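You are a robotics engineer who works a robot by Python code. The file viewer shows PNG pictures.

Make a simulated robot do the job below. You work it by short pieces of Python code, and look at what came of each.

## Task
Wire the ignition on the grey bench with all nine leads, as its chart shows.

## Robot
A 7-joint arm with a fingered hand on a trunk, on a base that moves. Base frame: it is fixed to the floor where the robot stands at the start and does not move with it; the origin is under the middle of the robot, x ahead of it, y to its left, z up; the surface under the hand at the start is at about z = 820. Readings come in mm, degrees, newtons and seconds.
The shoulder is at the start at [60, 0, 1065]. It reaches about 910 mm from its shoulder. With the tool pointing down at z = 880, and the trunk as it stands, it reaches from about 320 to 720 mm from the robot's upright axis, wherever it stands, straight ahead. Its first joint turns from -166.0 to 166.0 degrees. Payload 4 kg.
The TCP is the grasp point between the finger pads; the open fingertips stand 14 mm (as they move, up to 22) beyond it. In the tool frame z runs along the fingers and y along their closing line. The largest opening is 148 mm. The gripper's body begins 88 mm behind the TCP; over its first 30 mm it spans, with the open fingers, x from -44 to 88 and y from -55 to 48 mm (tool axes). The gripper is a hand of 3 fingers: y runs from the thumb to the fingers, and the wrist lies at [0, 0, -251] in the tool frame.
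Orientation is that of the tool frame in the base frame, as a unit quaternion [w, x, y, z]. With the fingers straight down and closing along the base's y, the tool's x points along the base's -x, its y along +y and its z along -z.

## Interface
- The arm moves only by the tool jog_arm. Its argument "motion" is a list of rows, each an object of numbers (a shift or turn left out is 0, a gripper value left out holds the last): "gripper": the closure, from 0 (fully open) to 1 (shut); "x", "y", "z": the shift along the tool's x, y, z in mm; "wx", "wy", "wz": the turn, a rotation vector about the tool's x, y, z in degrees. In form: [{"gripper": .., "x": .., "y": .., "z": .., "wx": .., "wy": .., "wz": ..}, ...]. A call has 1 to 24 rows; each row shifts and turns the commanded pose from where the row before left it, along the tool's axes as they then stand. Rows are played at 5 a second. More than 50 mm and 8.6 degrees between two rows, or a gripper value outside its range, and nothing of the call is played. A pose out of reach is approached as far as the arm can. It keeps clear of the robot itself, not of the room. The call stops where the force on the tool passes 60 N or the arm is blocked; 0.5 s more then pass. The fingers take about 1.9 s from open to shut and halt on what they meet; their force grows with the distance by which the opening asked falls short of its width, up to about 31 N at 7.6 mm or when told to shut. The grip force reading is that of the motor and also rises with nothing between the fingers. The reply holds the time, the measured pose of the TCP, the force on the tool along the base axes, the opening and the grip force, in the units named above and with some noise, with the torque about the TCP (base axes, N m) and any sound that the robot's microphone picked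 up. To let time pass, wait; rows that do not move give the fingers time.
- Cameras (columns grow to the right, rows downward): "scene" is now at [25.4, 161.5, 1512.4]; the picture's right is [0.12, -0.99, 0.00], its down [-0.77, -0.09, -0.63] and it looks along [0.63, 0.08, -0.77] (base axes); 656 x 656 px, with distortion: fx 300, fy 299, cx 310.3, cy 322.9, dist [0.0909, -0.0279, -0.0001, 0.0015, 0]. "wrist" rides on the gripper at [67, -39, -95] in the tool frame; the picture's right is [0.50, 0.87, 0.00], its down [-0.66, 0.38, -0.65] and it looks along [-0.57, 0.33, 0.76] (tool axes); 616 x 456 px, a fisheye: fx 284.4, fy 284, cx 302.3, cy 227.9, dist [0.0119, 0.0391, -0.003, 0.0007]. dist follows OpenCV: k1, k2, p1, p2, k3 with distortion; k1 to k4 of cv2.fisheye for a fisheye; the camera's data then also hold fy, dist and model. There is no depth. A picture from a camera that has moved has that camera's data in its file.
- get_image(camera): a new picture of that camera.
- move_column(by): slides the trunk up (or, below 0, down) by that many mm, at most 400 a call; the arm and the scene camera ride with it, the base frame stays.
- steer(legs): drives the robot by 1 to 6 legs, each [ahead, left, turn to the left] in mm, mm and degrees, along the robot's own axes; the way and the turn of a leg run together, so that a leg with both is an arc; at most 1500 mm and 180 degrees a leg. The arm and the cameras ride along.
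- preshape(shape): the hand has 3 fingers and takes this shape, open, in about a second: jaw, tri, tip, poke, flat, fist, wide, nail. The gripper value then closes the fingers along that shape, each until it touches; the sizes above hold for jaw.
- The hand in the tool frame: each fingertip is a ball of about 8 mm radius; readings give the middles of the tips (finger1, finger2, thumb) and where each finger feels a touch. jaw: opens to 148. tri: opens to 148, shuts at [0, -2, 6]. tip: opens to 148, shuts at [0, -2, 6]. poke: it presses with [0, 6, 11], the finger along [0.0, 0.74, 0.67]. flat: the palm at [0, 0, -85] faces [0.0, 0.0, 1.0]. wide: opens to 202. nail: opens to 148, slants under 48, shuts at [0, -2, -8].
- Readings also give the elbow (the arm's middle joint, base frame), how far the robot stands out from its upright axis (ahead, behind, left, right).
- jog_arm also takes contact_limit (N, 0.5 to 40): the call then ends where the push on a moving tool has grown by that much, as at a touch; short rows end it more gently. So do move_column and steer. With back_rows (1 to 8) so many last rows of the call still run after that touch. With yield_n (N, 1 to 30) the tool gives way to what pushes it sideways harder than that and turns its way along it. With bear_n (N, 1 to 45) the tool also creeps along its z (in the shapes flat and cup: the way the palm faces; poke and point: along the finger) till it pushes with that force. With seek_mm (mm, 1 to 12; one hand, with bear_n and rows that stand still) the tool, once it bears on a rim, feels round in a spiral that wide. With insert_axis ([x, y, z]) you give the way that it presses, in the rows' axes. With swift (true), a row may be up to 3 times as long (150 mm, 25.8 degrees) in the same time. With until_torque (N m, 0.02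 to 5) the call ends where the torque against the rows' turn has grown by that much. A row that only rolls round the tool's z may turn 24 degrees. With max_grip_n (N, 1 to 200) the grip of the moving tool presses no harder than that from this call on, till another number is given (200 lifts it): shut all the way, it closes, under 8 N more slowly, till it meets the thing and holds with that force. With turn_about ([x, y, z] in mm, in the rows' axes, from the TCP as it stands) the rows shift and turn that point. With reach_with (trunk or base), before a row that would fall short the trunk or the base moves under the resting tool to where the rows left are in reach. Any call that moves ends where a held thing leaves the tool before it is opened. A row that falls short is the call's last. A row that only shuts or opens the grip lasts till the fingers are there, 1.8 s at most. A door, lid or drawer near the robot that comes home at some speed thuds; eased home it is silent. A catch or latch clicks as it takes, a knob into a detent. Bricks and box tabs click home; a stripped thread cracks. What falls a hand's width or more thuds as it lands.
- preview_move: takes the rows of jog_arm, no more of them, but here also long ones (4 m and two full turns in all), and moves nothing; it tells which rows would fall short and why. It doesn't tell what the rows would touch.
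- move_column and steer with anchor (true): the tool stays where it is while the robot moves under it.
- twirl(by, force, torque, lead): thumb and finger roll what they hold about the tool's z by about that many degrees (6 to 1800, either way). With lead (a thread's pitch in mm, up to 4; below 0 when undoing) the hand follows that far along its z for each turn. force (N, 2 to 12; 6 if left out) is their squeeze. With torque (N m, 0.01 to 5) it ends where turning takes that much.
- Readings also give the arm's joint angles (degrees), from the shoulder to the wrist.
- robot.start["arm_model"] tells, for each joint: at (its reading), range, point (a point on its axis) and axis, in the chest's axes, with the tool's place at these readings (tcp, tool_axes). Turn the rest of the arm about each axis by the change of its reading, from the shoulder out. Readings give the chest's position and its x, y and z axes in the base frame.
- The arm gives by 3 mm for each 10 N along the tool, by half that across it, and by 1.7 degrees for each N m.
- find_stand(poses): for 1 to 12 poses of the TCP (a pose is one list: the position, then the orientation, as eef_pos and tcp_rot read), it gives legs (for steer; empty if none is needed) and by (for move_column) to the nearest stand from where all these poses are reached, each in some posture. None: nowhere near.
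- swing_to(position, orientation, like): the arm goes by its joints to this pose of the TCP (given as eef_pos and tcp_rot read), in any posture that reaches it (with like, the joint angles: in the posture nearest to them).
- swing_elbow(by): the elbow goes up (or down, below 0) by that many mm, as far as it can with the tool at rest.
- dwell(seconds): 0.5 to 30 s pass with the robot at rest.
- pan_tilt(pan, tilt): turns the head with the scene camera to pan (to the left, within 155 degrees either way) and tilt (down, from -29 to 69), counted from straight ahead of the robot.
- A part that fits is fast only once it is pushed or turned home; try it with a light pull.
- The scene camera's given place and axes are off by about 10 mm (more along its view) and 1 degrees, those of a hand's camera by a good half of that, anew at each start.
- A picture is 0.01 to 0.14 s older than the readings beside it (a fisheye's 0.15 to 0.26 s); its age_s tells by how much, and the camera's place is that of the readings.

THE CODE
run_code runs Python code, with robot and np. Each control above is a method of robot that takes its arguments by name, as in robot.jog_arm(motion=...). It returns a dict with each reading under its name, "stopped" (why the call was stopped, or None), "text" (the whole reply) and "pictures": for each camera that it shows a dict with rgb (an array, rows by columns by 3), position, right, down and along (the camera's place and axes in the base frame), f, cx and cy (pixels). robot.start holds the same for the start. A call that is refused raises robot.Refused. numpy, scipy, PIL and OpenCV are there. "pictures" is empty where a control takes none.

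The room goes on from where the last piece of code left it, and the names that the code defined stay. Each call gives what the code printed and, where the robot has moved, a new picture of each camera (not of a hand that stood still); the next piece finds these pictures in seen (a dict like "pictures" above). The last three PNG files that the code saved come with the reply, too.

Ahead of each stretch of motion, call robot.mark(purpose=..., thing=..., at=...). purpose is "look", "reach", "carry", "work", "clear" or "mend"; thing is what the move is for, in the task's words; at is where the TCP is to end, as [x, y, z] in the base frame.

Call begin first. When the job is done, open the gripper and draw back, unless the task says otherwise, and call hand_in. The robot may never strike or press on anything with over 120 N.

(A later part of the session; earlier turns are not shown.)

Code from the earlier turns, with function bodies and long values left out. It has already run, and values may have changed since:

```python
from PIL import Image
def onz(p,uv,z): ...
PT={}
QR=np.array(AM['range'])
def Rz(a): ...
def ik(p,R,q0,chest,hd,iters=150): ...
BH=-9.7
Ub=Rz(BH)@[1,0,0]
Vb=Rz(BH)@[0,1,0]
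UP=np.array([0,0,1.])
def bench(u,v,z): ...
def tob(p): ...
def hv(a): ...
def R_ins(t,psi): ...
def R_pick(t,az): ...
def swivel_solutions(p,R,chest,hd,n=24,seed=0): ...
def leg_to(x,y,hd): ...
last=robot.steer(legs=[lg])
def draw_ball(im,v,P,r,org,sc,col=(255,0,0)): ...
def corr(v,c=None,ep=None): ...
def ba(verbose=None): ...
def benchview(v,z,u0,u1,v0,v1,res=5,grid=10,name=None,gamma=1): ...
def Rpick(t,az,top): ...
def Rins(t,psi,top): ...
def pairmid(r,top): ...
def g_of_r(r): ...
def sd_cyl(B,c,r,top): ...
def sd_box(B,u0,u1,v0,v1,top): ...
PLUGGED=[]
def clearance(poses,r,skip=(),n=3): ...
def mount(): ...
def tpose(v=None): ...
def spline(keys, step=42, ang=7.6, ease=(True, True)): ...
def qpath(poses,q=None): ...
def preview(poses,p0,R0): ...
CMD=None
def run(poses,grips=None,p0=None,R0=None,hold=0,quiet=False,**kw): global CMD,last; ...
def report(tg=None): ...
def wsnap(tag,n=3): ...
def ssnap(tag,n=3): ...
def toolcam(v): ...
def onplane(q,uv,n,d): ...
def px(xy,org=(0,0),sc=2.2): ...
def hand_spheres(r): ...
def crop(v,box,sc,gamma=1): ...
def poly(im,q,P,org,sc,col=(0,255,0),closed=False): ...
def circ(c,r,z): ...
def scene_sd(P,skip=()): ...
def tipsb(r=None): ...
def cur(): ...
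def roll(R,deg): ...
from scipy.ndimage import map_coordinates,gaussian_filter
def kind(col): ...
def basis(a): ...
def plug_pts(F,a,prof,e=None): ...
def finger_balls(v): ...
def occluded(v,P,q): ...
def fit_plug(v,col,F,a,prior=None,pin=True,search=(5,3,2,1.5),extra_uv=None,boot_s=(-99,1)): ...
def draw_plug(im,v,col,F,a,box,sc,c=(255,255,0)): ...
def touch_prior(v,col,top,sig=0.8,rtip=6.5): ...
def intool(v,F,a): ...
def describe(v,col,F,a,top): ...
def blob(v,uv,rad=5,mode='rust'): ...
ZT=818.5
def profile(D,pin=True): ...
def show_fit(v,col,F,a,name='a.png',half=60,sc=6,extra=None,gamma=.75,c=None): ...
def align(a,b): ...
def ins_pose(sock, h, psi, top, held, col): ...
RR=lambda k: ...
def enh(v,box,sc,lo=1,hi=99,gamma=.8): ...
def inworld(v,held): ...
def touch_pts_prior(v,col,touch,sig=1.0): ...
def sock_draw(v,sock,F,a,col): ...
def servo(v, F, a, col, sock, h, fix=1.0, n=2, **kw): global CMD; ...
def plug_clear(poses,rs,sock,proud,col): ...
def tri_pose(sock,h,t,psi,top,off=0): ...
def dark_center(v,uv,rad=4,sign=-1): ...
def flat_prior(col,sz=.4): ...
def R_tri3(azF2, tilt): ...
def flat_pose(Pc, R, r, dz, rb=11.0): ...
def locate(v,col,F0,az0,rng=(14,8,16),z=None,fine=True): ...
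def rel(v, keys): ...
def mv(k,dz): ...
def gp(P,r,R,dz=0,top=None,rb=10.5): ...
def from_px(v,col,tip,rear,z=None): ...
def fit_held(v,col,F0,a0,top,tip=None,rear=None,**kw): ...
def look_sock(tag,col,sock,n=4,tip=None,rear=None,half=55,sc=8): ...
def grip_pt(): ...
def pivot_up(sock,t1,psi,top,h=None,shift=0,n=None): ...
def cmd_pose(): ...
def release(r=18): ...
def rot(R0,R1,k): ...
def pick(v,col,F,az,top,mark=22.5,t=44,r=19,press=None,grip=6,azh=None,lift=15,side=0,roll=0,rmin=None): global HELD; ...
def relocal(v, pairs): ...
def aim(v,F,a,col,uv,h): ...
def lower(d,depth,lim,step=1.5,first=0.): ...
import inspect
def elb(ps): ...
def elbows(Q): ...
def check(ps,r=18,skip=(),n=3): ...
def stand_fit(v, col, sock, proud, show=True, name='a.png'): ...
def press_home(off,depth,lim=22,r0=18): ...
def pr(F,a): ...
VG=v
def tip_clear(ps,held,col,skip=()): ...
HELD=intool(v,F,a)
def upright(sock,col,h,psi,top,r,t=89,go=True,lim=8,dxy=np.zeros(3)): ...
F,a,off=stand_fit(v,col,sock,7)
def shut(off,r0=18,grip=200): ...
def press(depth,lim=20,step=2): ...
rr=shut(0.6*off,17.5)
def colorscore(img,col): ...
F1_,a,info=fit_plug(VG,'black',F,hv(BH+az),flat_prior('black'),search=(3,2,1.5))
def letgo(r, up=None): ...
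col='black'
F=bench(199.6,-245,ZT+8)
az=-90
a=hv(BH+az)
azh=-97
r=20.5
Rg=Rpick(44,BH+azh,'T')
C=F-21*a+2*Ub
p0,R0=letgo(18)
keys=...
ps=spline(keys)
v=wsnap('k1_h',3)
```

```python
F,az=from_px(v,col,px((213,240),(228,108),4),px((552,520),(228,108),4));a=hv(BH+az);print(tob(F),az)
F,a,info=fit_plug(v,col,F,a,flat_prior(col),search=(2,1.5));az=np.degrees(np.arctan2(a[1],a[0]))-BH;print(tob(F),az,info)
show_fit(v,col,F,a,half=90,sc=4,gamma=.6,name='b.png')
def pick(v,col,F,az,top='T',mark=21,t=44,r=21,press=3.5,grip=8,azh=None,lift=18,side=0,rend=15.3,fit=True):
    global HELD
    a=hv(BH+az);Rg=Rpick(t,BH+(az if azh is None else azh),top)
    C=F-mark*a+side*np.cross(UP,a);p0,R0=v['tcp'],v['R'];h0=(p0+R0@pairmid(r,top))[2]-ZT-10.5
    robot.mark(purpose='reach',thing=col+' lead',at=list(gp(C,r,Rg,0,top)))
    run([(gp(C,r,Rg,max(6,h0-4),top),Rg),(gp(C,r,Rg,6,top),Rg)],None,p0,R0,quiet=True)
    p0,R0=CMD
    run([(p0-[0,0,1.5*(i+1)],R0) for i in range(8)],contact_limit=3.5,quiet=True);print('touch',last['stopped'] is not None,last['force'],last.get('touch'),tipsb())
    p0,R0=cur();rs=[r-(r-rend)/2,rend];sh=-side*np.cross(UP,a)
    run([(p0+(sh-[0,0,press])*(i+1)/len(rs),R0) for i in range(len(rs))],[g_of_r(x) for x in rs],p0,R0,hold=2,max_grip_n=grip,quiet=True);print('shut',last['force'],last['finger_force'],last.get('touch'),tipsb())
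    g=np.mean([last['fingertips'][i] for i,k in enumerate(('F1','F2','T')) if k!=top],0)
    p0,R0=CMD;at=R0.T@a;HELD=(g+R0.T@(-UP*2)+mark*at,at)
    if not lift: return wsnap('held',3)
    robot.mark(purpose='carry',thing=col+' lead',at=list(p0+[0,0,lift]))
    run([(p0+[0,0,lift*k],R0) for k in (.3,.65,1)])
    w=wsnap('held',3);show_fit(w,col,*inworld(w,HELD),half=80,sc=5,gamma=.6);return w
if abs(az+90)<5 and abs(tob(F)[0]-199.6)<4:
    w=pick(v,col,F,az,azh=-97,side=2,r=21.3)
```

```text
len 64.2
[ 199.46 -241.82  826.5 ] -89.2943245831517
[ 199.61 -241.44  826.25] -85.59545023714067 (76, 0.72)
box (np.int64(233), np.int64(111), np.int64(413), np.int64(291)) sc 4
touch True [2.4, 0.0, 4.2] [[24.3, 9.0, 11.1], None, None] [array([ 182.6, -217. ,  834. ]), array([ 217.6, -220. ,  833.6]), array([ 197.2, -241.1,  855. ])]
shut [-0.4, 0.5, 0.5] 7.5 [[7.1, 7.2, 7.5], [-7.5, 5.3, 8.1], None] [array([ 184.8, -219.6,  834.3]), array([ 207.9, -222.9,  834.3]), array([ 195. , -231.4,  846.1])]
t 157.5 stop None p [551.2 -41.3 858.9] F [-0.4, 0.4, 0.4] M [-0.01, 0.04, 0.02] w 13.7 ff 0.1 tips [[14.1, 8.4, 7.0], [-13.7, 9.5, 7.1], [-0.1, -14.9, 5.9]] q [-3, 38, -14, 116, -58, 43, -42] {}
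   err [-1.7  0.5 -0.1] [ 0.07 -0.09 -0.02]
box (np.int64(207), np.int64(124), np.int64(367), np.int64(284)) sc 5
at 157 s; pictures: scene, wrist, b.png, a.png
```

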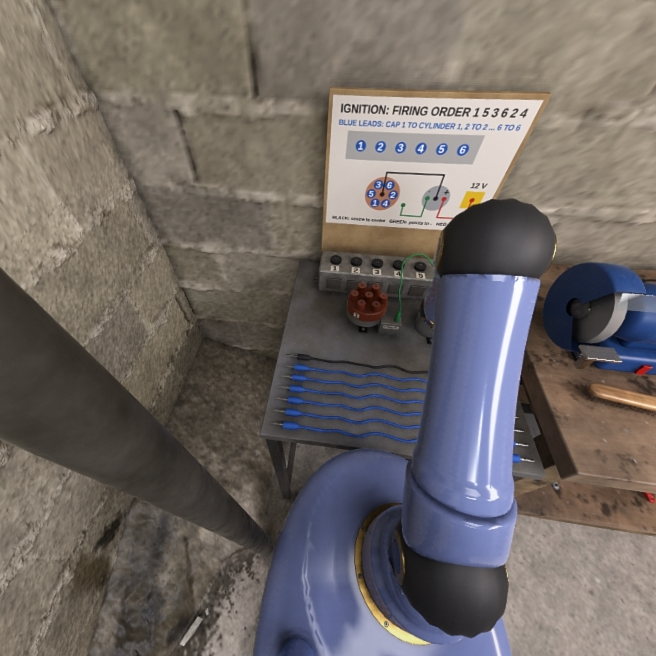

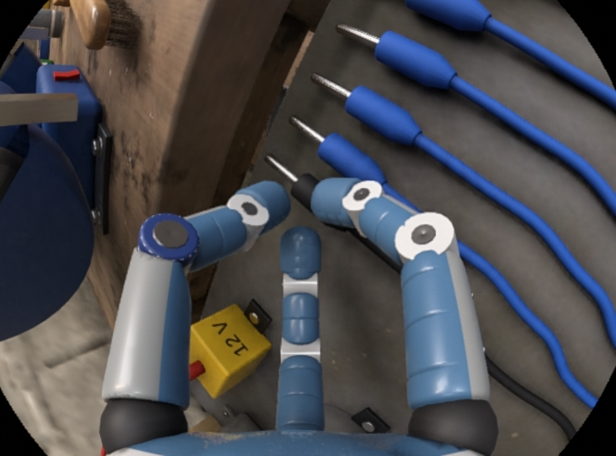

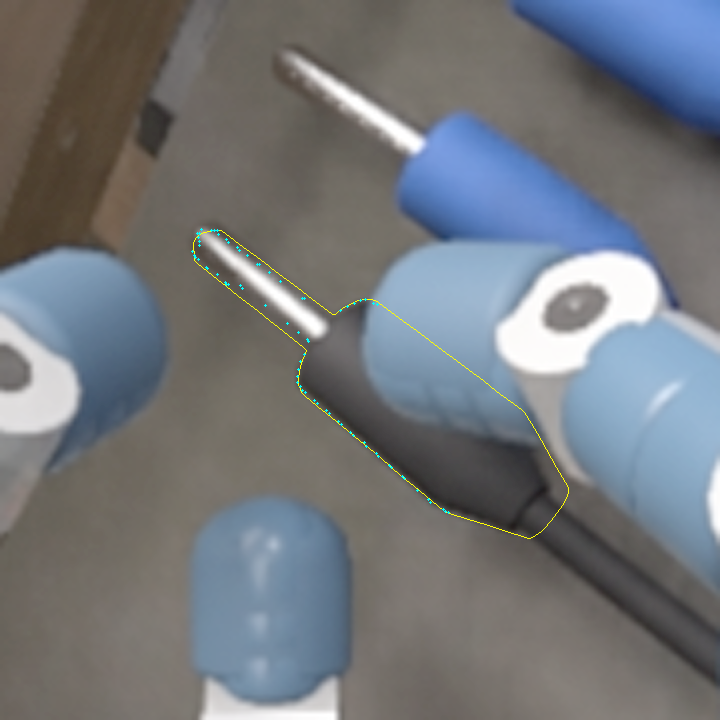

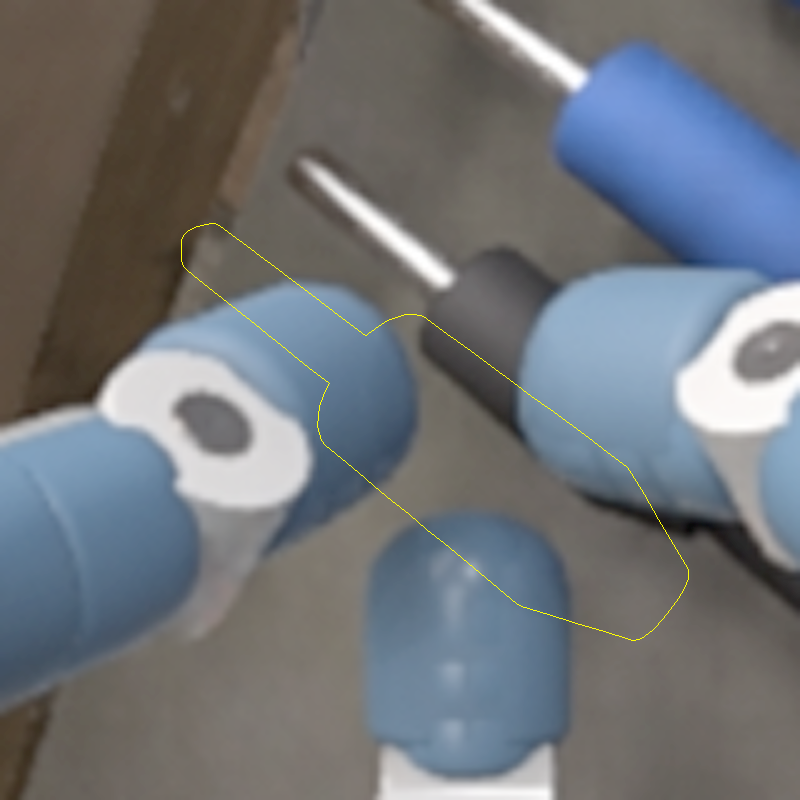

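```python
v=w
F,az=from_px(v,col,px((303,162),(207,124),5),px((452,287),(207,124),5));print(az)
q=corr(v);T_=onz(q,px((298,162),(207,124),5),ZT+8);a=hv(BH-90);F=T_-30*a
F,a,info=fit_plug(v,col,F,a,flat_prior(col),search=(2,1.5));az=np.degrees(np.arctan2(a[1],a[0]))-BH;print(tob(F),az,info)
show_fit(v,col,F,a,half=90,sc=4,gamma=.6,name='b.png')
for u in (170,140,110): locate(v,'blue',bench(u,-244,ZT+8),-90,rng=(6,4,8))
Image.fromarray(benchview(v,ZT+8,120,230,-295,-170,res=6,gamma=.7)).save('a.png');print(tipsb())
```

```text
len 27.4
-90.48996791139248
[ 197.23 -250.72  826.5 ] -88.00845532046614 (70, 0.65)
box (np.int64(215), np.int64(98), np.int64(395), np.int64(278)) sc 4
locate blue score 0.98 (80, 0.54) F [ 169.2 -247.8  825.7] az -88.5 pitch -0.9
locate blue score 0.99 (94, 0.59) F [ 139.8 -245.3  826.8] az -92.2 pitch -3.2
locate blue score 0.99 (83, 0.74) F [ 109.4 -245.   827.2] az -94.1 pitch -3.6
[array([ 182.1, -219.1,  848.1]), array([ 209.8, -221.8,  847.1]), array([ 194.3, -236.8,  864.9])]
at 157 s; pictures: b.png, a.png
```

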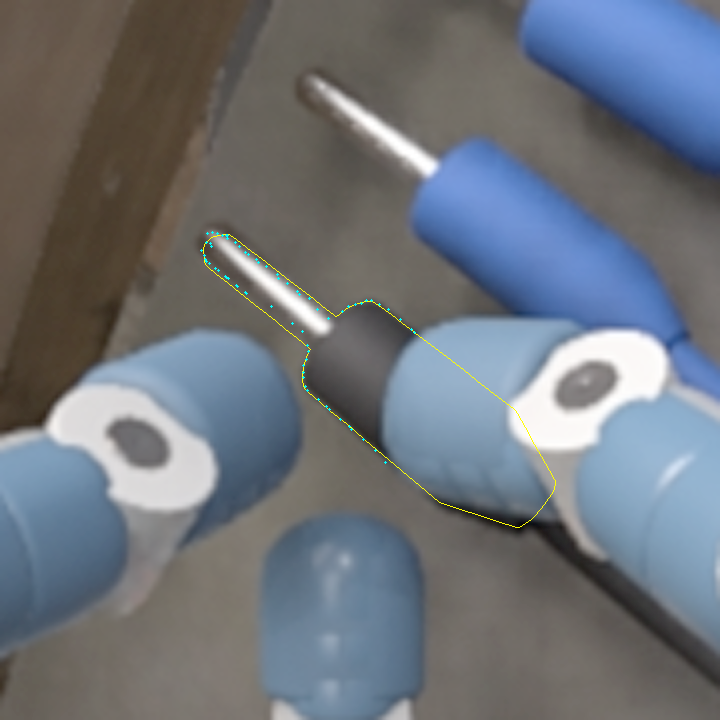

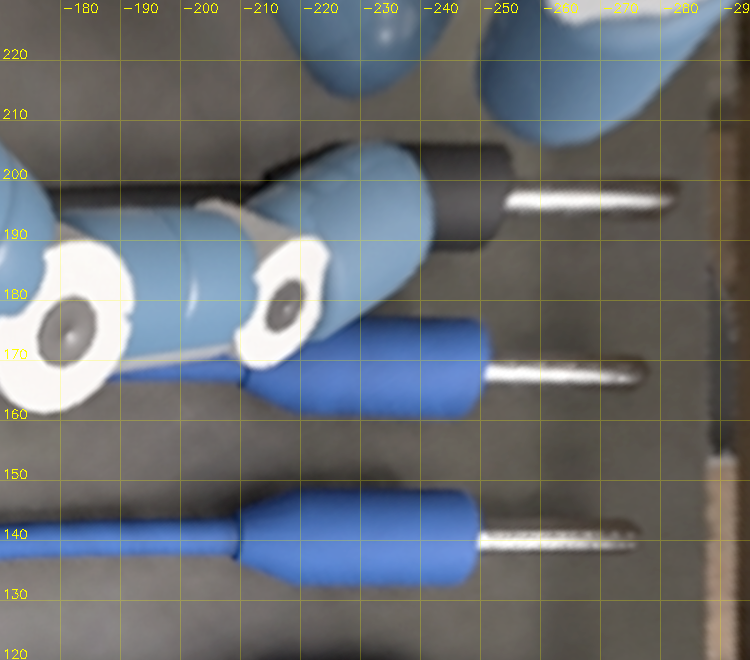

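```python
def pick(v,col,F,az,top='T',mark=20,t=44,r=20,press=3.5,grip=8,azh=None,lift=18,gap=None,shove=6.5,back=3,rend=14.5,purpose='reach',open_=False):
    global HELD
    a=hv(BH+az);Rg=Rpick(t,BH+(az if azh is None else azh),top);n=np.cross(UP,a);n=n*np.sign(n@Ub)
    side=0 if gap is None else 0.866*r*abs(np.cross(UP,a)@Rg[:,0] if top=='T' else 1)-gap/2
    C=F-mark*a+side*n;p0,R0=v['tcp'],v['R'];h0=(p0+R0@pairmid(r,top))[2]-ZT-10.5
    robot.mark(purpose=purpose,thing=col+' lead',at=list(gp(C,r,Rg,0,top)))
    G=lambda s,h:(gp(C+s*n,r,Rg,h,top),Rg)
    ps=[G(0,max(12,h0-3)),G(0,max(8,h0-8))]
    ps+=[G(0,5.5),G(shove*.6,5.2),G(shove,5),G(shove,5),G(shove-back,4)] if gap is not None and shove else [G(0,4.5)]
    run(ps,[g_of_r(r)]*len(ps),p0,R0,quiet=True)
    p0,R0=CMD
    run([(p0-[0,0,1.5*(i+1)],R0) for i in range(7)],contact_limit=3.5,quiet=True);tb=tipsb();print('touch',last['stopped'] is not None,last['force'],last.get('touch'),tb)
    zs=[x[2] for x,k in zip(tb,('F1','F2','T')) if k!=top]
    if np.mean(zs)>832: print('TOO HIGH');return wsnap('high',3)
    p0,R0=cur();rs=[r-(r-rend)/2,rend] if r-rend>4.5 else [rend]
    run([(p0-[0,0,press*(i+1)/len(rs)],R0) for i in range(len(rs))],[g_of_r(x) for x in rs],p0,R0,hold=2,max_grip_n=grip,quiet=True);print('shut',last['force'],last['finger_force'],last.get('touch'),tipsb())
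    g=np.mean([last['fingertips'][i] for i,k in enumerate(('F1','F2','T')) if k!=top],0)
    p0,R0=CMD;at=R0.T@a;HELD=(g+R0.T@(-UP*2)+mark*at,at)
    if lift:
        robot.mark(purpose='carry',thing=col+' lead',at=list(p0+[0,0,lift]))
        run([(p0+[0,0,lift*k],R0) for k in (.3,.65,1)])
    w=wsnap('held',3);show_fit(w,col,*inworld(w,HELD),half=80,sc=5,gamma=.6);return w
w=pick(v,col,bench(197.3,-250.7,ZT+8),-90,azh=-97,gap=28,lift=0,purpose='mend')
```

```text
touch True [-0.6, 0.4, 5.7] [[13.1, 13.3, 7.4], None, None] [array([ 188.4, -230.4,  835.4]), array([ 224. , -233.3,  834.3]), array([ 204., -253.,  855.])]
TOO HIGH
at 161 s; pictures: scene, wrist
```

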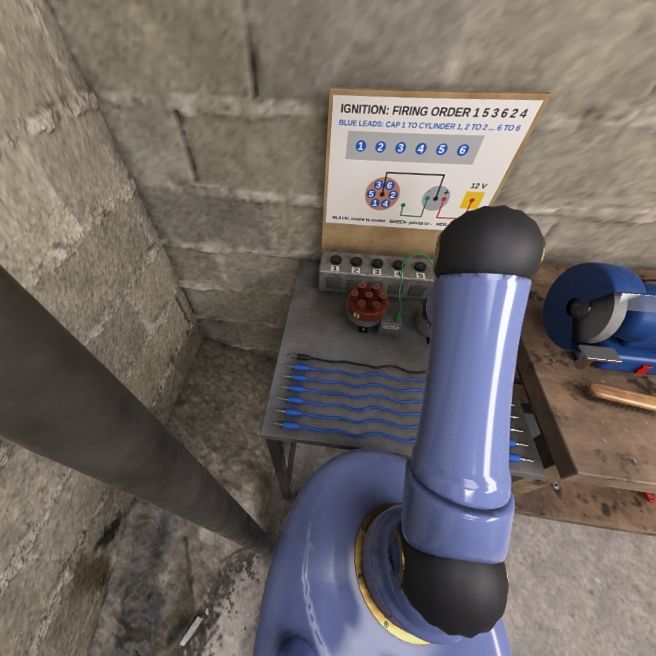

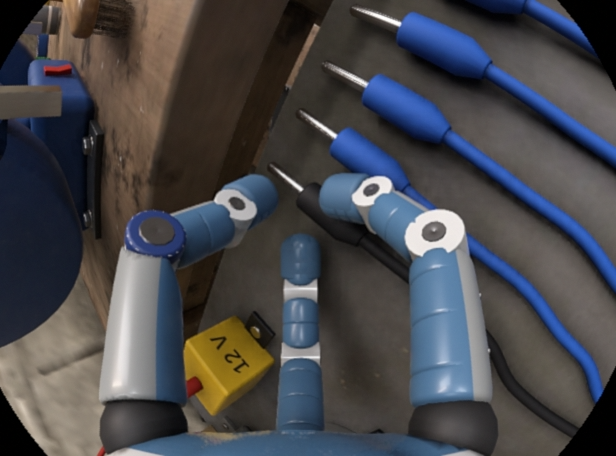

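```python
v=w
F,a,info=fit_plug(v,col,bench(198.5,-250.7,ZT+8),hv(BH-90),flat_prior(col),search=(4,3,2,1.5));az=np.degrees(np.arctan2(a[1],a[0]))-BH;print(tob(F),az,info)
show_fit(v,col,F,a,half=90,sc=4,gamma=.6,name='b.png')
for u in (170,140,110): locate(v,'blue',bench(u,-244,ZT+8),-90,rng=(6,4,8))
Image.fromarray(benchview(v,ZT+8,120,230,-295,-170,res=6,gamma=.7)).save('a.png');print(tipsb(),[tob(v['tcp']+v['R']@t).round(1) for t in v['tips']],v['tips'],last['touch'],last['force'])
print(tob(cmd_pose()[0]),tob(cur()[0]))
```

```text
[ 201.34 -250.4   825.82] -92.29754121941421 (58, 0.81)
box (np.int64(223), np.int64(107), np.int64(403), np.int64(287)) sc 4
locate blue score 0.94 (64, 0.73) F [ 170.9 -249.5  823.1] az -86.6 pitch -1.1
locate blue score 0.99 (121, 0.47) F [ 141.7 -245.4  827.1] az -89.2 pitch -3.7
locate blue score 0.99 (111, 0.64) F [ 111.7 -245.2  827.1] az -90.4 pitch -5.7
[array([ 188.3, -230.3,  835.4]), array([ 223.9, -233.3,  834.3]), array([ 203.9, -253. ,  855. ])] [array([ 188.3, -230.3,  835.4]), array([ 223.9, -233.3,  834.3]), array([ 204., -253.,  855.])] [[ 17.5   8.9   6.2]
 [-18.2  10.7   5.9]
 [ -0.8 -19.5   6.4]] [[13.1, 13.3, 7.4], None, None] [-0.6, 0.4, 5.7]
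[ 204.77 -234.89  844.45] [ 204.76 -234.41  845.92]
at 161 s; pictures: scene, wrist, b.png, a.png
```

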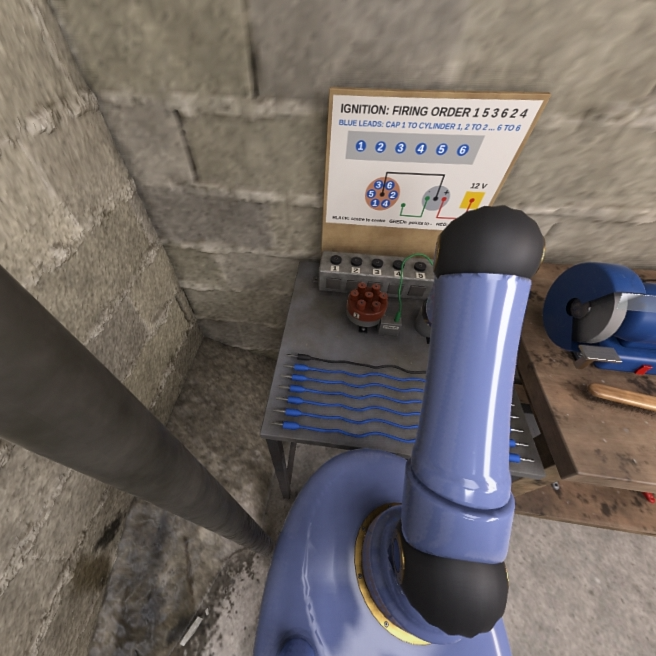

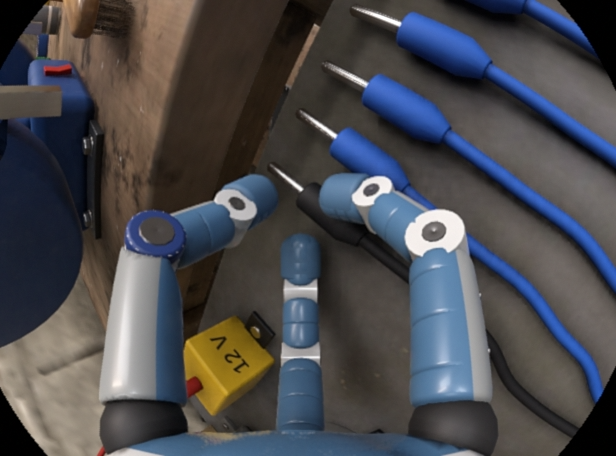

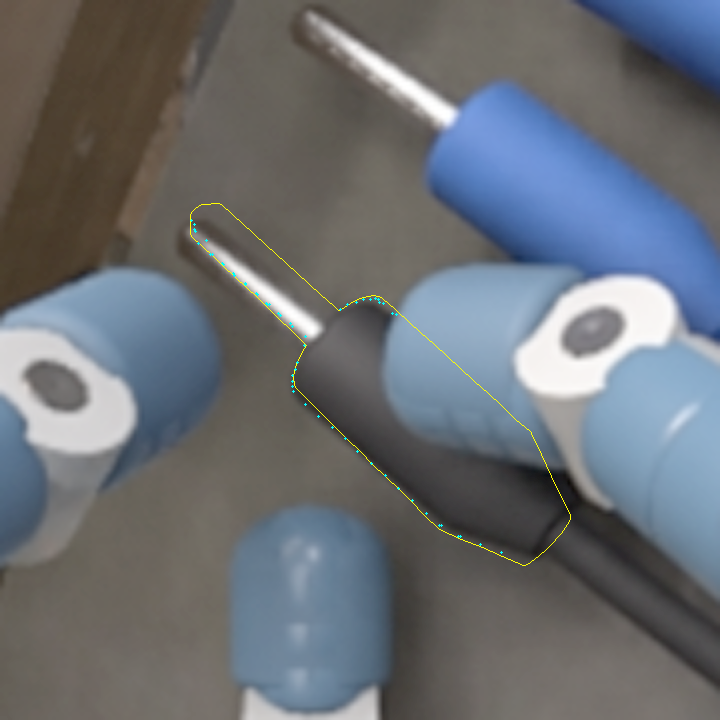

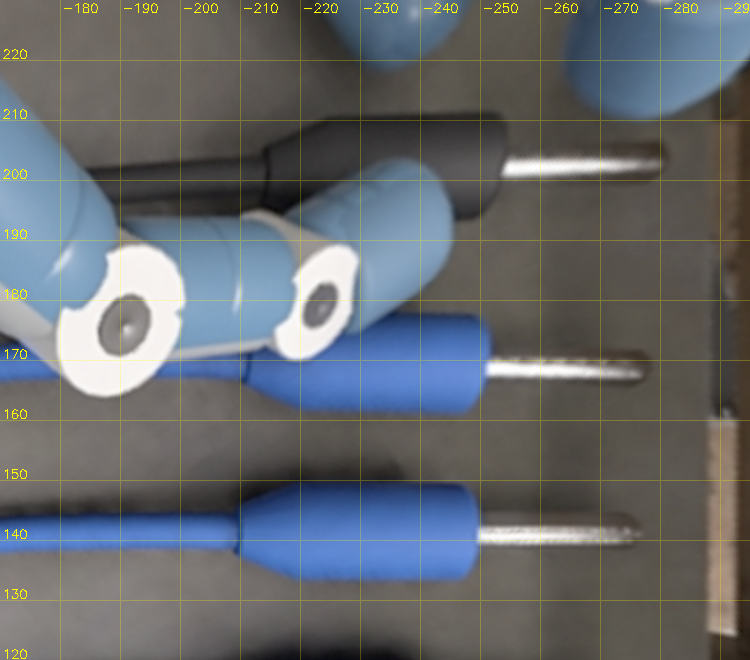

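```python
def pinch(col,a,mark,top='T',r=20,press=3.5,grip=8,lift=18,rend=14.5,sh=np.zeros(3)):
    global HELD
    p0,R0=cur();rs=[r-(r-rend)/2,rend] if r-rend>4.5 else [rend]
    run([(p0+(sh-[0,0,press])*(i+1)/len(rs),R0) for i in range(len(rs))],[g_of_r(x) for x in rs],p0,R0,hold=2,max_grip_n=grip,quiet=True);print('shut',last['force'],last['finger_force'],last.get('touch'),tipsb())
    g=np.mean([last['fingertips'][i] for i,k in enumerate(('F1','F2','T')) if k!=top],0)
    p0,R0=CMD;at=R0.T@a;HELD=(g+R0.T@(-UP*2)+mark*at,at)
    if lift:
        robot.mark(purpose='carry',thing=col+' lead',at=list(p0+[0,0,lift]))
        run([(p0+[0,0,lift*k],R0) for k in (.3,.65,1)])
    w=wsnap('held',3);show_fit(w,col,*inworld(w,HELD),half=80,sc=5,gamma=.6);return w
p0,R0=cmd_pose()
run([(p0-2.6*Ub+[0,0,1.5],R0)],None,p0,R0,quiet=True);p0,R0=CMD
run([(p0-[0,0,1.5*(i+1)],R0) for i in range(8)],contact_limit=6,quiet=True);tb=tipsb();print('touch',last['stopped'] is not None,last['force'],last.get('touch'),tb)
a=hv(BH-90)
if (tb[0][2]+tb[1][2])/2<831.5: w=pinch(col,a,19,lift=0)
```

```text
touch True [-1.8, -0.4, 3.5] [[12.5, 12.9, 8.2], None, None] [array([ 185.6, -228.9,  835.3]), array([ 221.9, -232.8,  834.9]), array([ 202. , -252.5,  855.6])]
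at 163 s; pictures: scene, wrist
```

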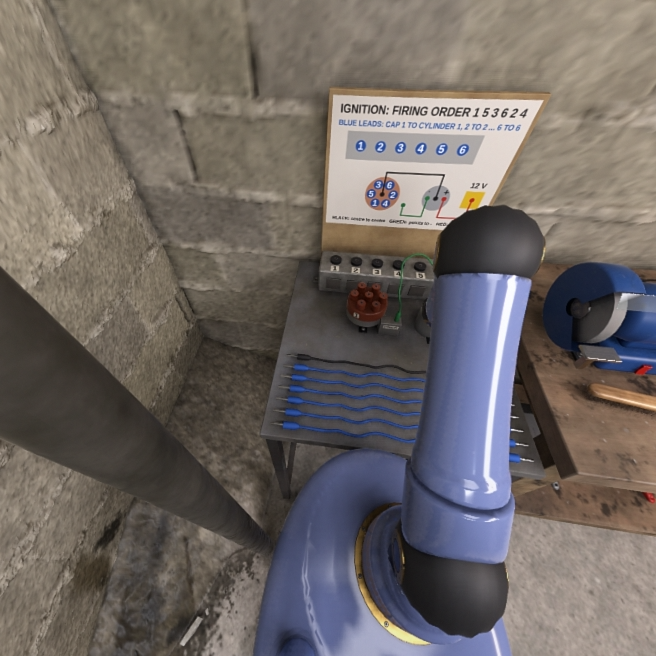

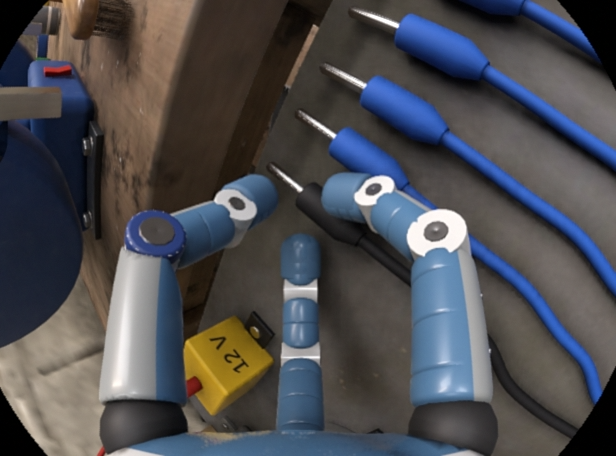

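```python
p0,R0=cmd_pose()
ps=[(p0+3*Ub+[0,0,.7],R0),(p0+7*Ub+[0,0,.7],R0),(p0+9*Ub+[0,0,.7],R0),(p0+9*Ub+[0,0,2.5],R0),(p0+7.5*Ub+[0,0,3],R0)]
run(ps,[g_of_r(20)]*3+[g_of_r(23.5)]*2,p0,R0,quiet=True);print(tipsb(),last['touch'],last['force'])
v=wsnap('k1',3)
Image.fromarray(benchview(v,ZT+8,150,240,-295,-170,res=6,gamma=.7)).save('a.png')
```

```text
[array([ 190.7, -226.4,  833.5]), array([ 231.2, -232.8,  835.5]), array([ 207.2, -255.3,  858.9])] [[14.6, 17.6, 8.9], None, None] [-1.0, -0.6, 2.3]
at 164 s; pictures: scene, wrist, a.png
```

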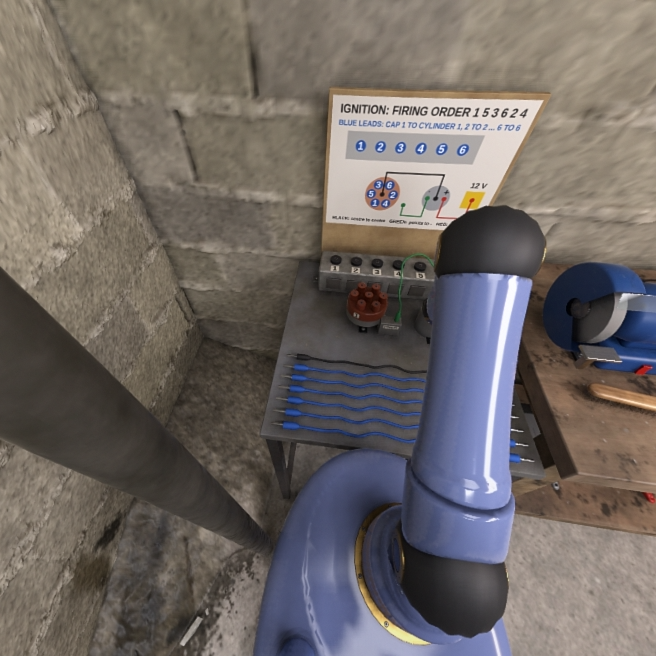

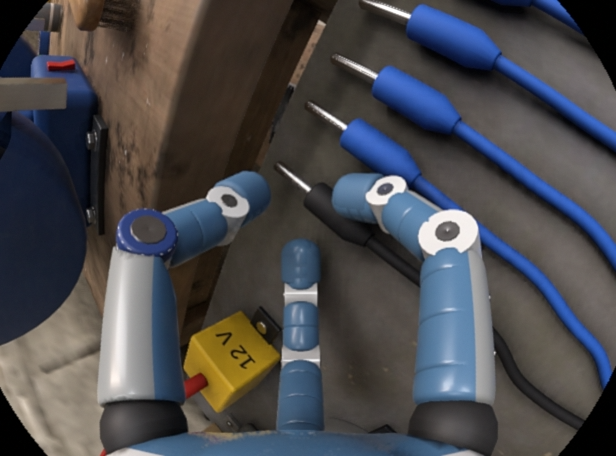

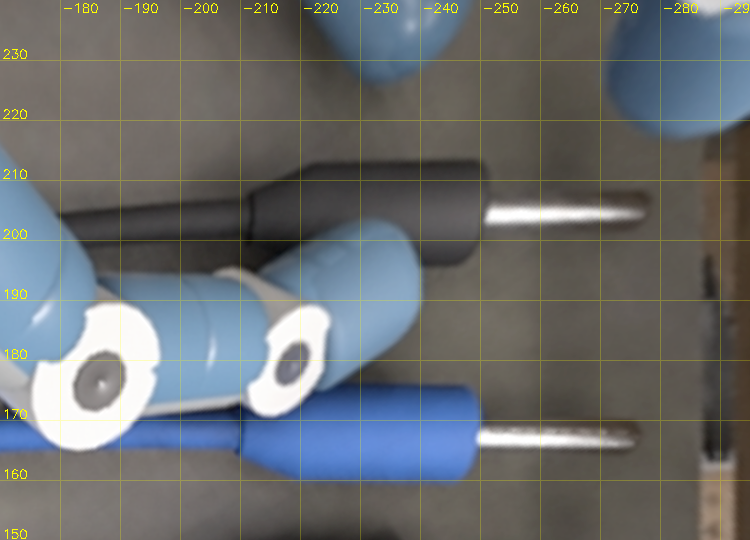

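```python
p0,R0=cmd_pose()
ps=[(p0+[0,0,3.5],R0),(p0-2*Ub+[0,0,4],R0),(p0-4.3*Ub+[0,0,3.5],R0)]
run(ps,None,p0,R0,quiet=True);print(tipsb(),last['touch'],last['force'])
p0,R0=CMD
run([(p0-[0,0,1.5*(i+1)],R0) for i in range(9)],contact_limit=3.5,quiet=True);tb=tipsb();print('touch',last['stopped'] is not None,last['force'],last.get('touch'),tb)
v=wsnap('k1',3)
Image.fromarray(benchview(v,ZT+8,150,240,-295,-170,res=6,gamma=.7)).save('a.png')
```

```text
Traceback (most recent call last):
  File "code109", line 3, in <module>
    run(ps,None,p0,R0,quiet=True);print(tipsb(),last['touch'],last['force'])
                                                ~~~~^^^^^^^^^
KeyError: 'touch'
at 165 s; pictures: scene, wrist
```

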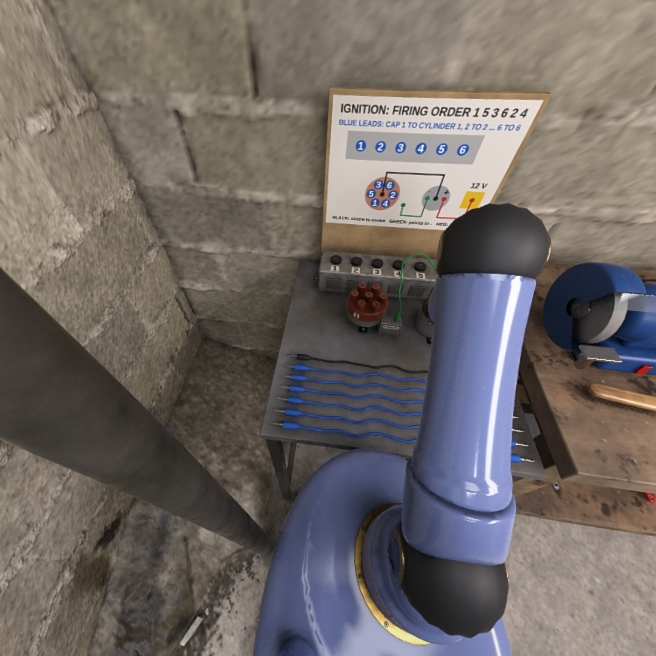

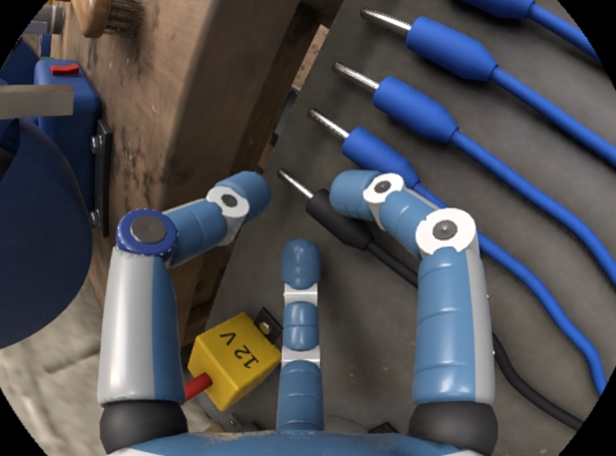

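```python
v=wsnap('k1',3);print(tipsb(),last['force'])
Image.fromarray(benchview(v,ZT+8,150,240,-295,-170,res=6,gamma=.7)).save('a.png')
```

```text
[array([ 184.9, -229.6,  838.5]), array([ 226.6, -234.2,  838.9]), array([ 202.6, -256.7,  862.3])] [0.2, 0.7, -0.2]
at 165 s; pictures: a.png
```

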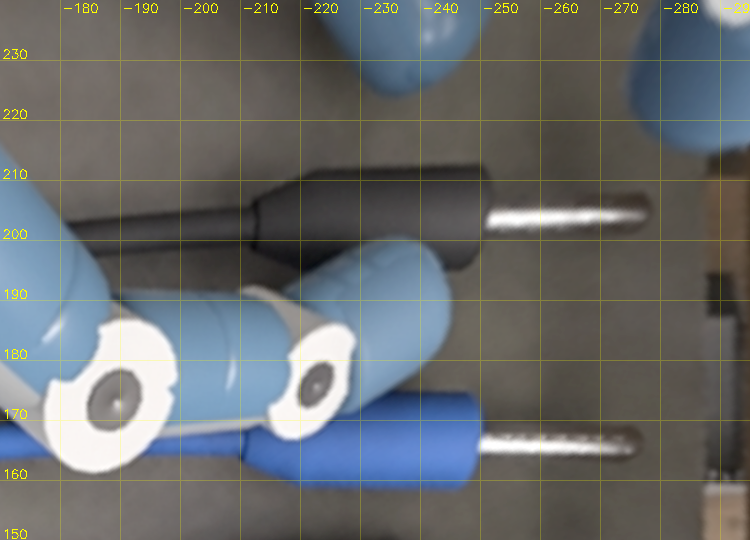

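```python
p0,R0=CMD
run([(p0+4.5*Vb*min(1,(i+1)/2)-[0,0,1.5*(i+1)+1],R0) for i in range(9)],contact_limit=3.5,quiet=True);tb=tipsb();print('touch',last['stopped'] is not None,last['force'],last.get('touch'),tb)
if (tb[0][2]+tb[1][2])/2<831.5: w=pinch(col,hv(BH-89),19,r=23.5,press=4.5,lift=0,sh=-2*Ub)
```

```text
touch True [0.5, -0.6, 0.9] [[39.4, 19.6, -1.8], None, None] [array([ 187.9, -223.2,  830.1]), array([ 226.9, -228.3,  828.2]), array([ 203.7, -251.1,  852.5])]
shut [-0.7, 0.8, 0.1] 8.2 [[6.9, 6.5, 2.2], [-8.4, 5.0, 3.9], None] [array([ 190.9, -226.1,  832.3]), array([ 217.8, -230.4,  833.4]), array([ 203.2, -240.8,  844.9])]
box (np.int64(213), np.int64(128), np.int64(373), np.int64(288)) sc 5
at 168 s; pictures: scene, wrist, a.png
```

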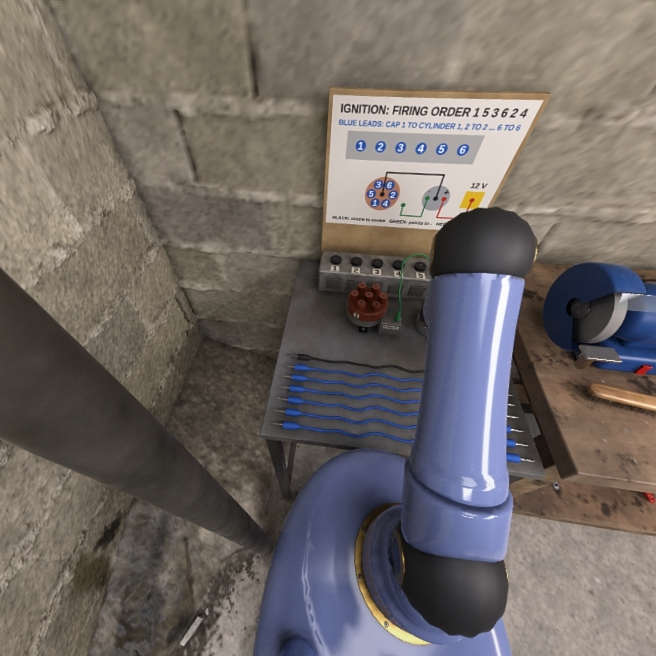

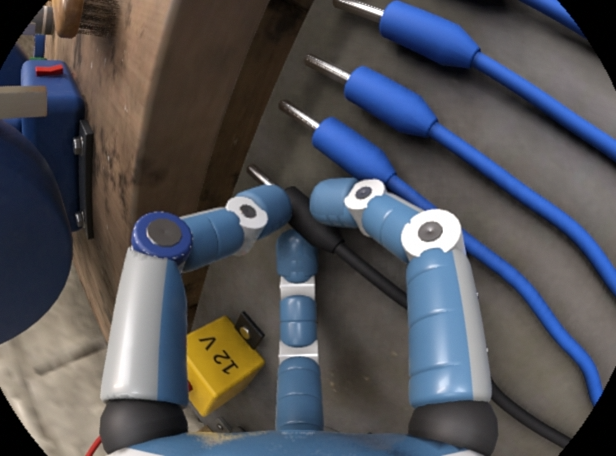

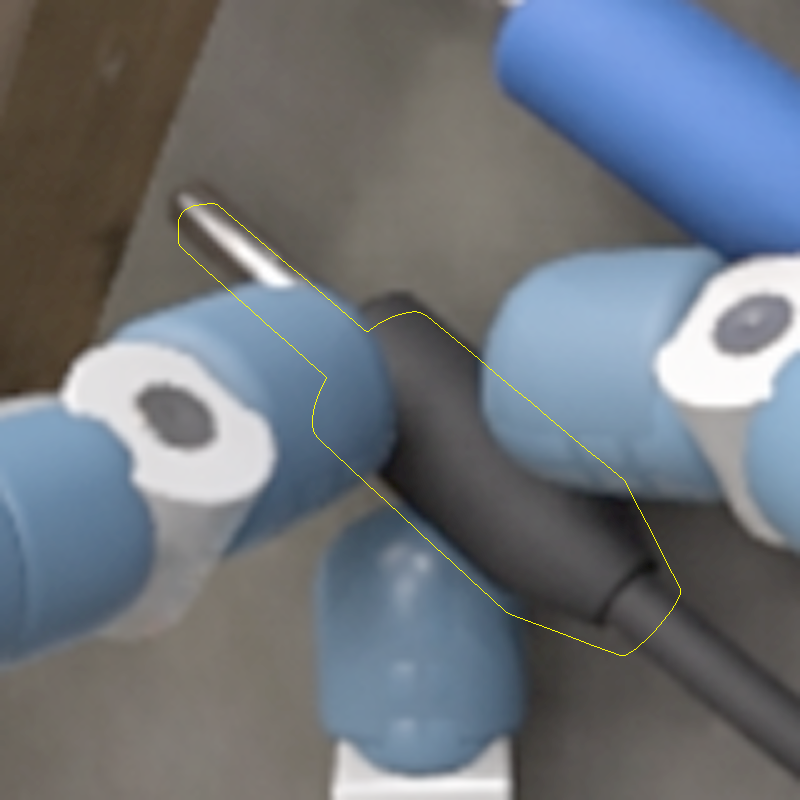

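```python
F,a=fit_held(w,col,*inworld(w,HELD),'T',tip=px((180,195),(213,128),5),rear=px((632,590),(213,128),5));HELD=intool(w,F,a);show_fit(w,col,F,a,half=80,sc=5,gamma=.6);print(tob(F),a)
sock=PT['coil']
for psi in (180,195,210,225,240):
    p1,R1=ins_pose(sock,5,psi,'T',HELD,col);print(psi,tob(p1).round(0))
    check([(p1,R1),(p1-[0,0,25],R1)],15)
    print('  tri',clearance([tri_pose(sock,16,89,psi,'T')],13),clearance([tri_pose(sock,28,89,psi,'T')],20))
```

```text
(55, 0.62) F_tool [-4.2 -7.2 21.3] t 44.4 skew 8.8 marks [25.1, 20.0, 10.0] dist [13.9, 14.0, 16.1]
box (np.int64(210), np.int64(123), np.int64(370), np.int64(283)) sc 5
[ 205.14 -250.8   828.83] [-0.14 -0.99 -0.  ]
180 [ 345. -113.  985.]
n 2 q end [ 69.  33.  56. 121.  53.  -2. -77.   0.] qmin [ 66.  26.  51. 119.  53.  -2. -77.] qmax [ 69.  33.  56. 121.  53.   5. -74.   0.] pole min 449.0 end 483.0 elbow [ 282.   63. 1336.]
[('twcoil', (9.0, 1, 0)), ('plplus', (13.9, 1, 16)), ('plminus', (16.1, 1, 0))]
  tri [('plminus', (5.2, 0, 8)), ('plplus', (5.3, 0, 16)), ('twcoil', (8.1, 0, 0))] [('plminus', (11.6, 0, 8)), ('plplus', (11.8, 0, 16)), ('twcoil', (21.4, 0, 0))]
195 [ 345. -116.  985.]
n 2 q end [ 62.  32.  41. 114.  54.  19. -90.   0.] qmin [ 60.  28.  39. 112.  52.  19. -90.] qmax [ 62.  32.  41. 114.  54.  23. -85.   0.] pole min 455.0 end 474.0 elbow [ 298.   71. 1337.]
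[('twcoil', (9.0, 1, 0)), ('plplus', (14.0, 1, 16)), ('plminus', (16.8, 1, 8))]
  tri [('plminus', (3.3, 0, 8)), ('plplus', (8.0, 0, 16)), ('twcoil', (8.1, 0, 0))] [('plminus', (10.1, 0, 8)), ('plplus', (14.5, 0, 16)), ('twcoil', (21.4, 0, 0))]
210 [ 346. -118.  985.]
n 2 q end [ 57.  35.  34. 104.  44.  36. -92.   0.] qmin [ 57.  32.  33. 103.  43.  36. -92.] qmax [ 57.  35.  34. 104.  44.  39. -89.   0.] pole min 474.0 end 487.0 elbow [ 316.   59. 1322.]
[('twcoil', (9.0, 1, 0)), ('plplus', (14.9, 1, 16)), ('plminus', (17.9, 1, 8))]
  tri [('plminus', (2.6, 0, 8)), ('twcoil', (8.1, 0, 0)), ('plplus', (11.1, 0, 16))] [('plminus', (9.7, 0, 8)), ('plplus', (18.0, 0, 16)), ('twcoil', (21.4, 0, 0))]
225 [ 347. -121.  985.]
n 2 q end [ 54.  41.  30.  91.  35.  52. -94.   0.] qmin [ 54.  39.  30.  90.  35.  52. -94.] qmax [ 54.  41.  30.  91.  35.  55. -92.   0.] pole min 497.0 end 506.0 elbow [ 339.   41. 1297.]
[('twcoil', (9.0, 1, 0)), ('plplus', (10.7, 1, 0)), ('plminus', (19.6, 1, 8))]
  tri [('plminus', (3.2, 0, 8)), ('twcoil', (8.1, 0, 0)), ('plplus', (8.3, 0, 0))] [('plminus', (10.1, 0, 8)), ('plplus', (14.5, 0, 0)), ('twcoil', (21.4, 0, 0))]
240 [ 349. -123.  985.]
n 2 q end [ 49.  49.  28.  77.  27.  68. -98.   0.] qmin [ 49.  47.  28.  75.  27.  68. -98.] qmax [ 49.  49.  28.  77.  28.  70. -96.   0.] pole min 518.0 end 524.0 elbow [ 368.   27. 1263.]
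[('plplus', (5.1, 1, 1)), ('twcoil', (9.0, 1, 0)), ('grinder', (19.0, 1, 29))]
  tri [('plminus', (5.2, 0, 8)), ('plplus', (5.5, 0, 0)), ('twcoil', (8.1, 0, 0))] [('plplus', (11.6, 0, 0)), ('plminus', (11.6, 0, 8)), ('twcoil', (21.4, 0, 0))]
at 168 s; pictures: a.png
```

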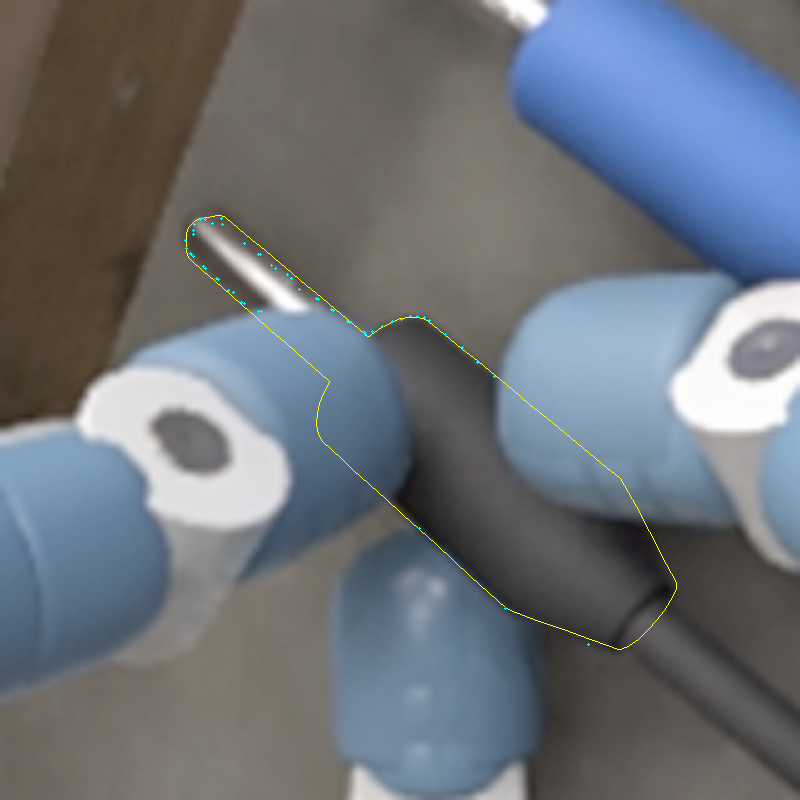

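```python
p0,R0=CMD;psi=208
p1,R1=ins_pose(sock,8,psi,'T',HELD,col)
robot.mark(purpose='carry',thing='black lead to the coil centre',at=list(p1))
run([(p0+[0,0,6],R0),(p0+[0,0,16]+3*Vb+2*Ub,R0),(p0+[0,0,28]+8*Vb+5*Ub,R0)])
w=wsnap('held',3);F,a=fit_held(w,col,*inworld(w,HELD),'T',search=(4,3,2,1.5));show_fit(w,col,F,a,half=80,sc=5,gamma=.6)
```

```text
t 169.4 stop None p [563.1 -42.2 864.2] F [-0.5, -0.1, -0.1] M [0.01, 0.01, 0.02] w 22.5 ff 7.9 tips [[13.0, 6.7, 2.9], [-14.2, 5.3, 2.8], [-1.1, -11.5, 3.0]] q [-4, 38, -14, 114, -57, 44, -43] {'touch': [[7.5, 6.6, 3.2], [-8.0, 5.0, 3.4], [0.4, -5.7, 8.1]]}
   err [-0.8  1.2 -1.1] [-0.11 -0.02  0.07]
(68, 0.62) F_tool [-5.4 -6.9 23.8] t 52.1 skew 10.3 marks [27.8, 22.1, 14.2] dist [13.8, 13.4, 16.5]
box (np.int64(209), np.int64(122), np.int64(369), np.int64(282)) sc 5
at 169 s; pictures: scene, wrist, a.png
```

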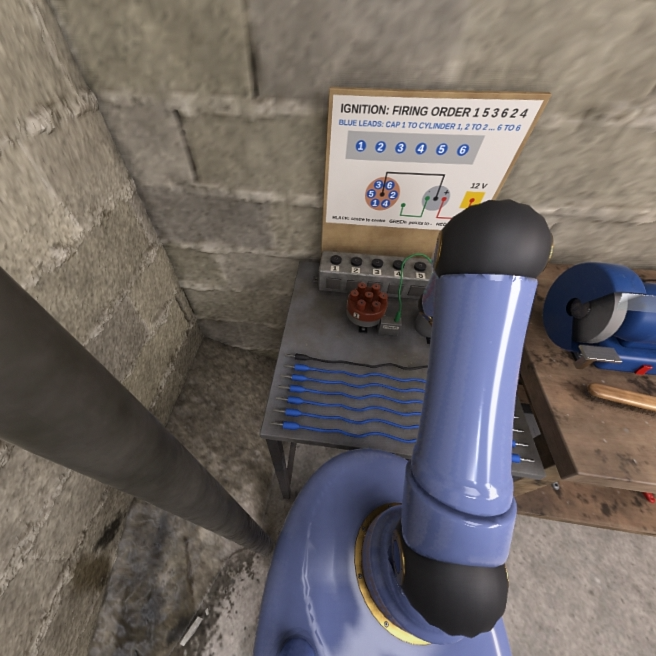

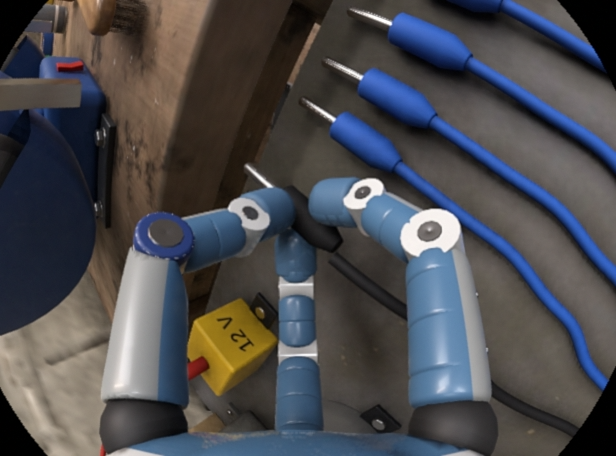

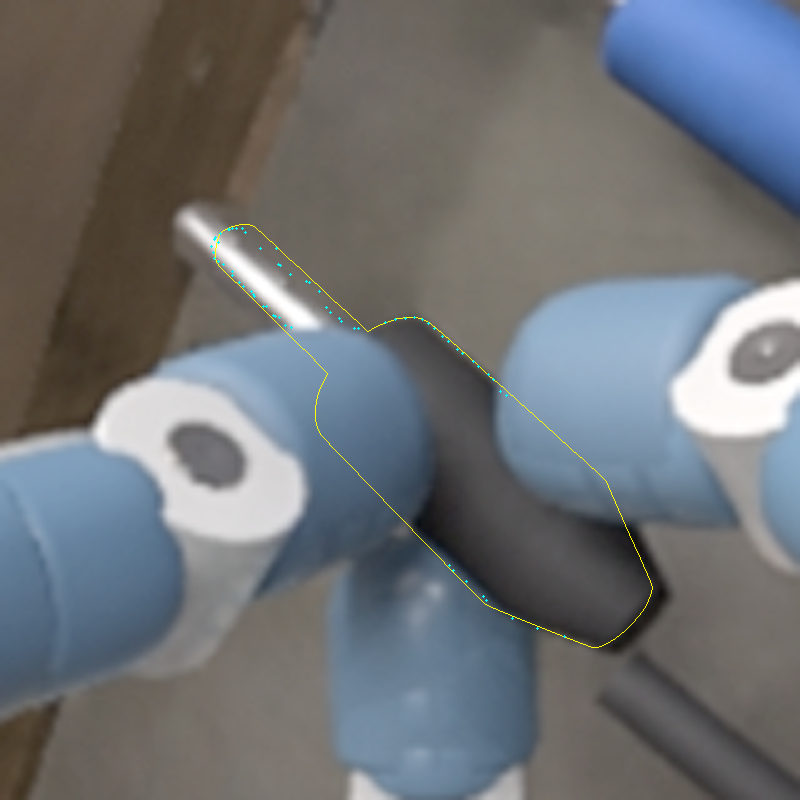

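```python
F,a=fit_held(w,col,*inworld(w,HELD),'T',tip=px((184,213),(209,122),5),rear=px((637,617),(209,122),5));HELD=intool(w,F,a);show_fit(w,col,F,a,half=80,sc=5,gamma=.6,name='b.png')
p0,R0=CMD
p1,R1=ins_pose(sock,8,psi,'T',HELD,col)
keys=[(p0,R0),(bench(235,-195,925),rot(R0,R1,.25)),(bench(295,-140,995),rot(R0,R1,.7)),(p1+[0,0,14]-6*Ub,R1),(p1,R1)]
ps=spline(keys,step=28,ang=6.5);check(ps,15);print(tip_clear(ps,HELD,col))
run(ps,None,p0,R0,hold=2)
v=look_sock('k_coil',col,sock,half=70,sc=6)
```

```text
(57, 0.68) F_tool [-3.7 -9.  20.7] t 42.7 skew 7.2 marks [25.6, 21.2, 10.5] dist [13.9, 13.7, 14.8]
box (np.int64(207), np.int64(122), np.int64(367), np.int64(282)) sc 5
n 18 q end [ 50.  29.  23. 106.  56.  40. -98.   0.] qmin [ -2.  21. -12. 100. -53.  40. -98.] qmax [ 50.  36.  23. 113.  56.  49. -46.   0.] pole min 364.0 end 450.0 elbow [ 321.   96. 1344.]
[('plplus', (32.4, 17, 0)), ('twcoil', (36.3, 17, 0)), ('plminus', (36.6, 17, 0))]
[(8.0, 'twcoil', 17), (22.0, 'plminus', 17), (22.2, 'plplus', 17)]
t 173.8 stop None p [715.7  38.5 988.5] F [-0.4, -0.9, -0.1] M [-0.01, 0.05, -0.03] w 18.9 ff 7.6 tips [[11.4, 3.0, 2.0], [-11.7, 6.1, 4.4], [0.4, -11.9, 2.8]] q [50, 28, 23, 106, 56, 40, -98] {'mean force': [0.05, 0.03, -0.4], 'touch': [[6.8, 5.1, 11.0], [-9.3, 5.1, 12.3], [-3.8, -11.6, 10.2]]}
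   err [-1.8  2.3 -0.3] [-0.28 -0.12  0.36]
box (np.int64(189), np.int64(110), np.int64(329), np.int64(250)) sc 6
at 174 s; pictures: scene, wrist, b.png, a.png
```

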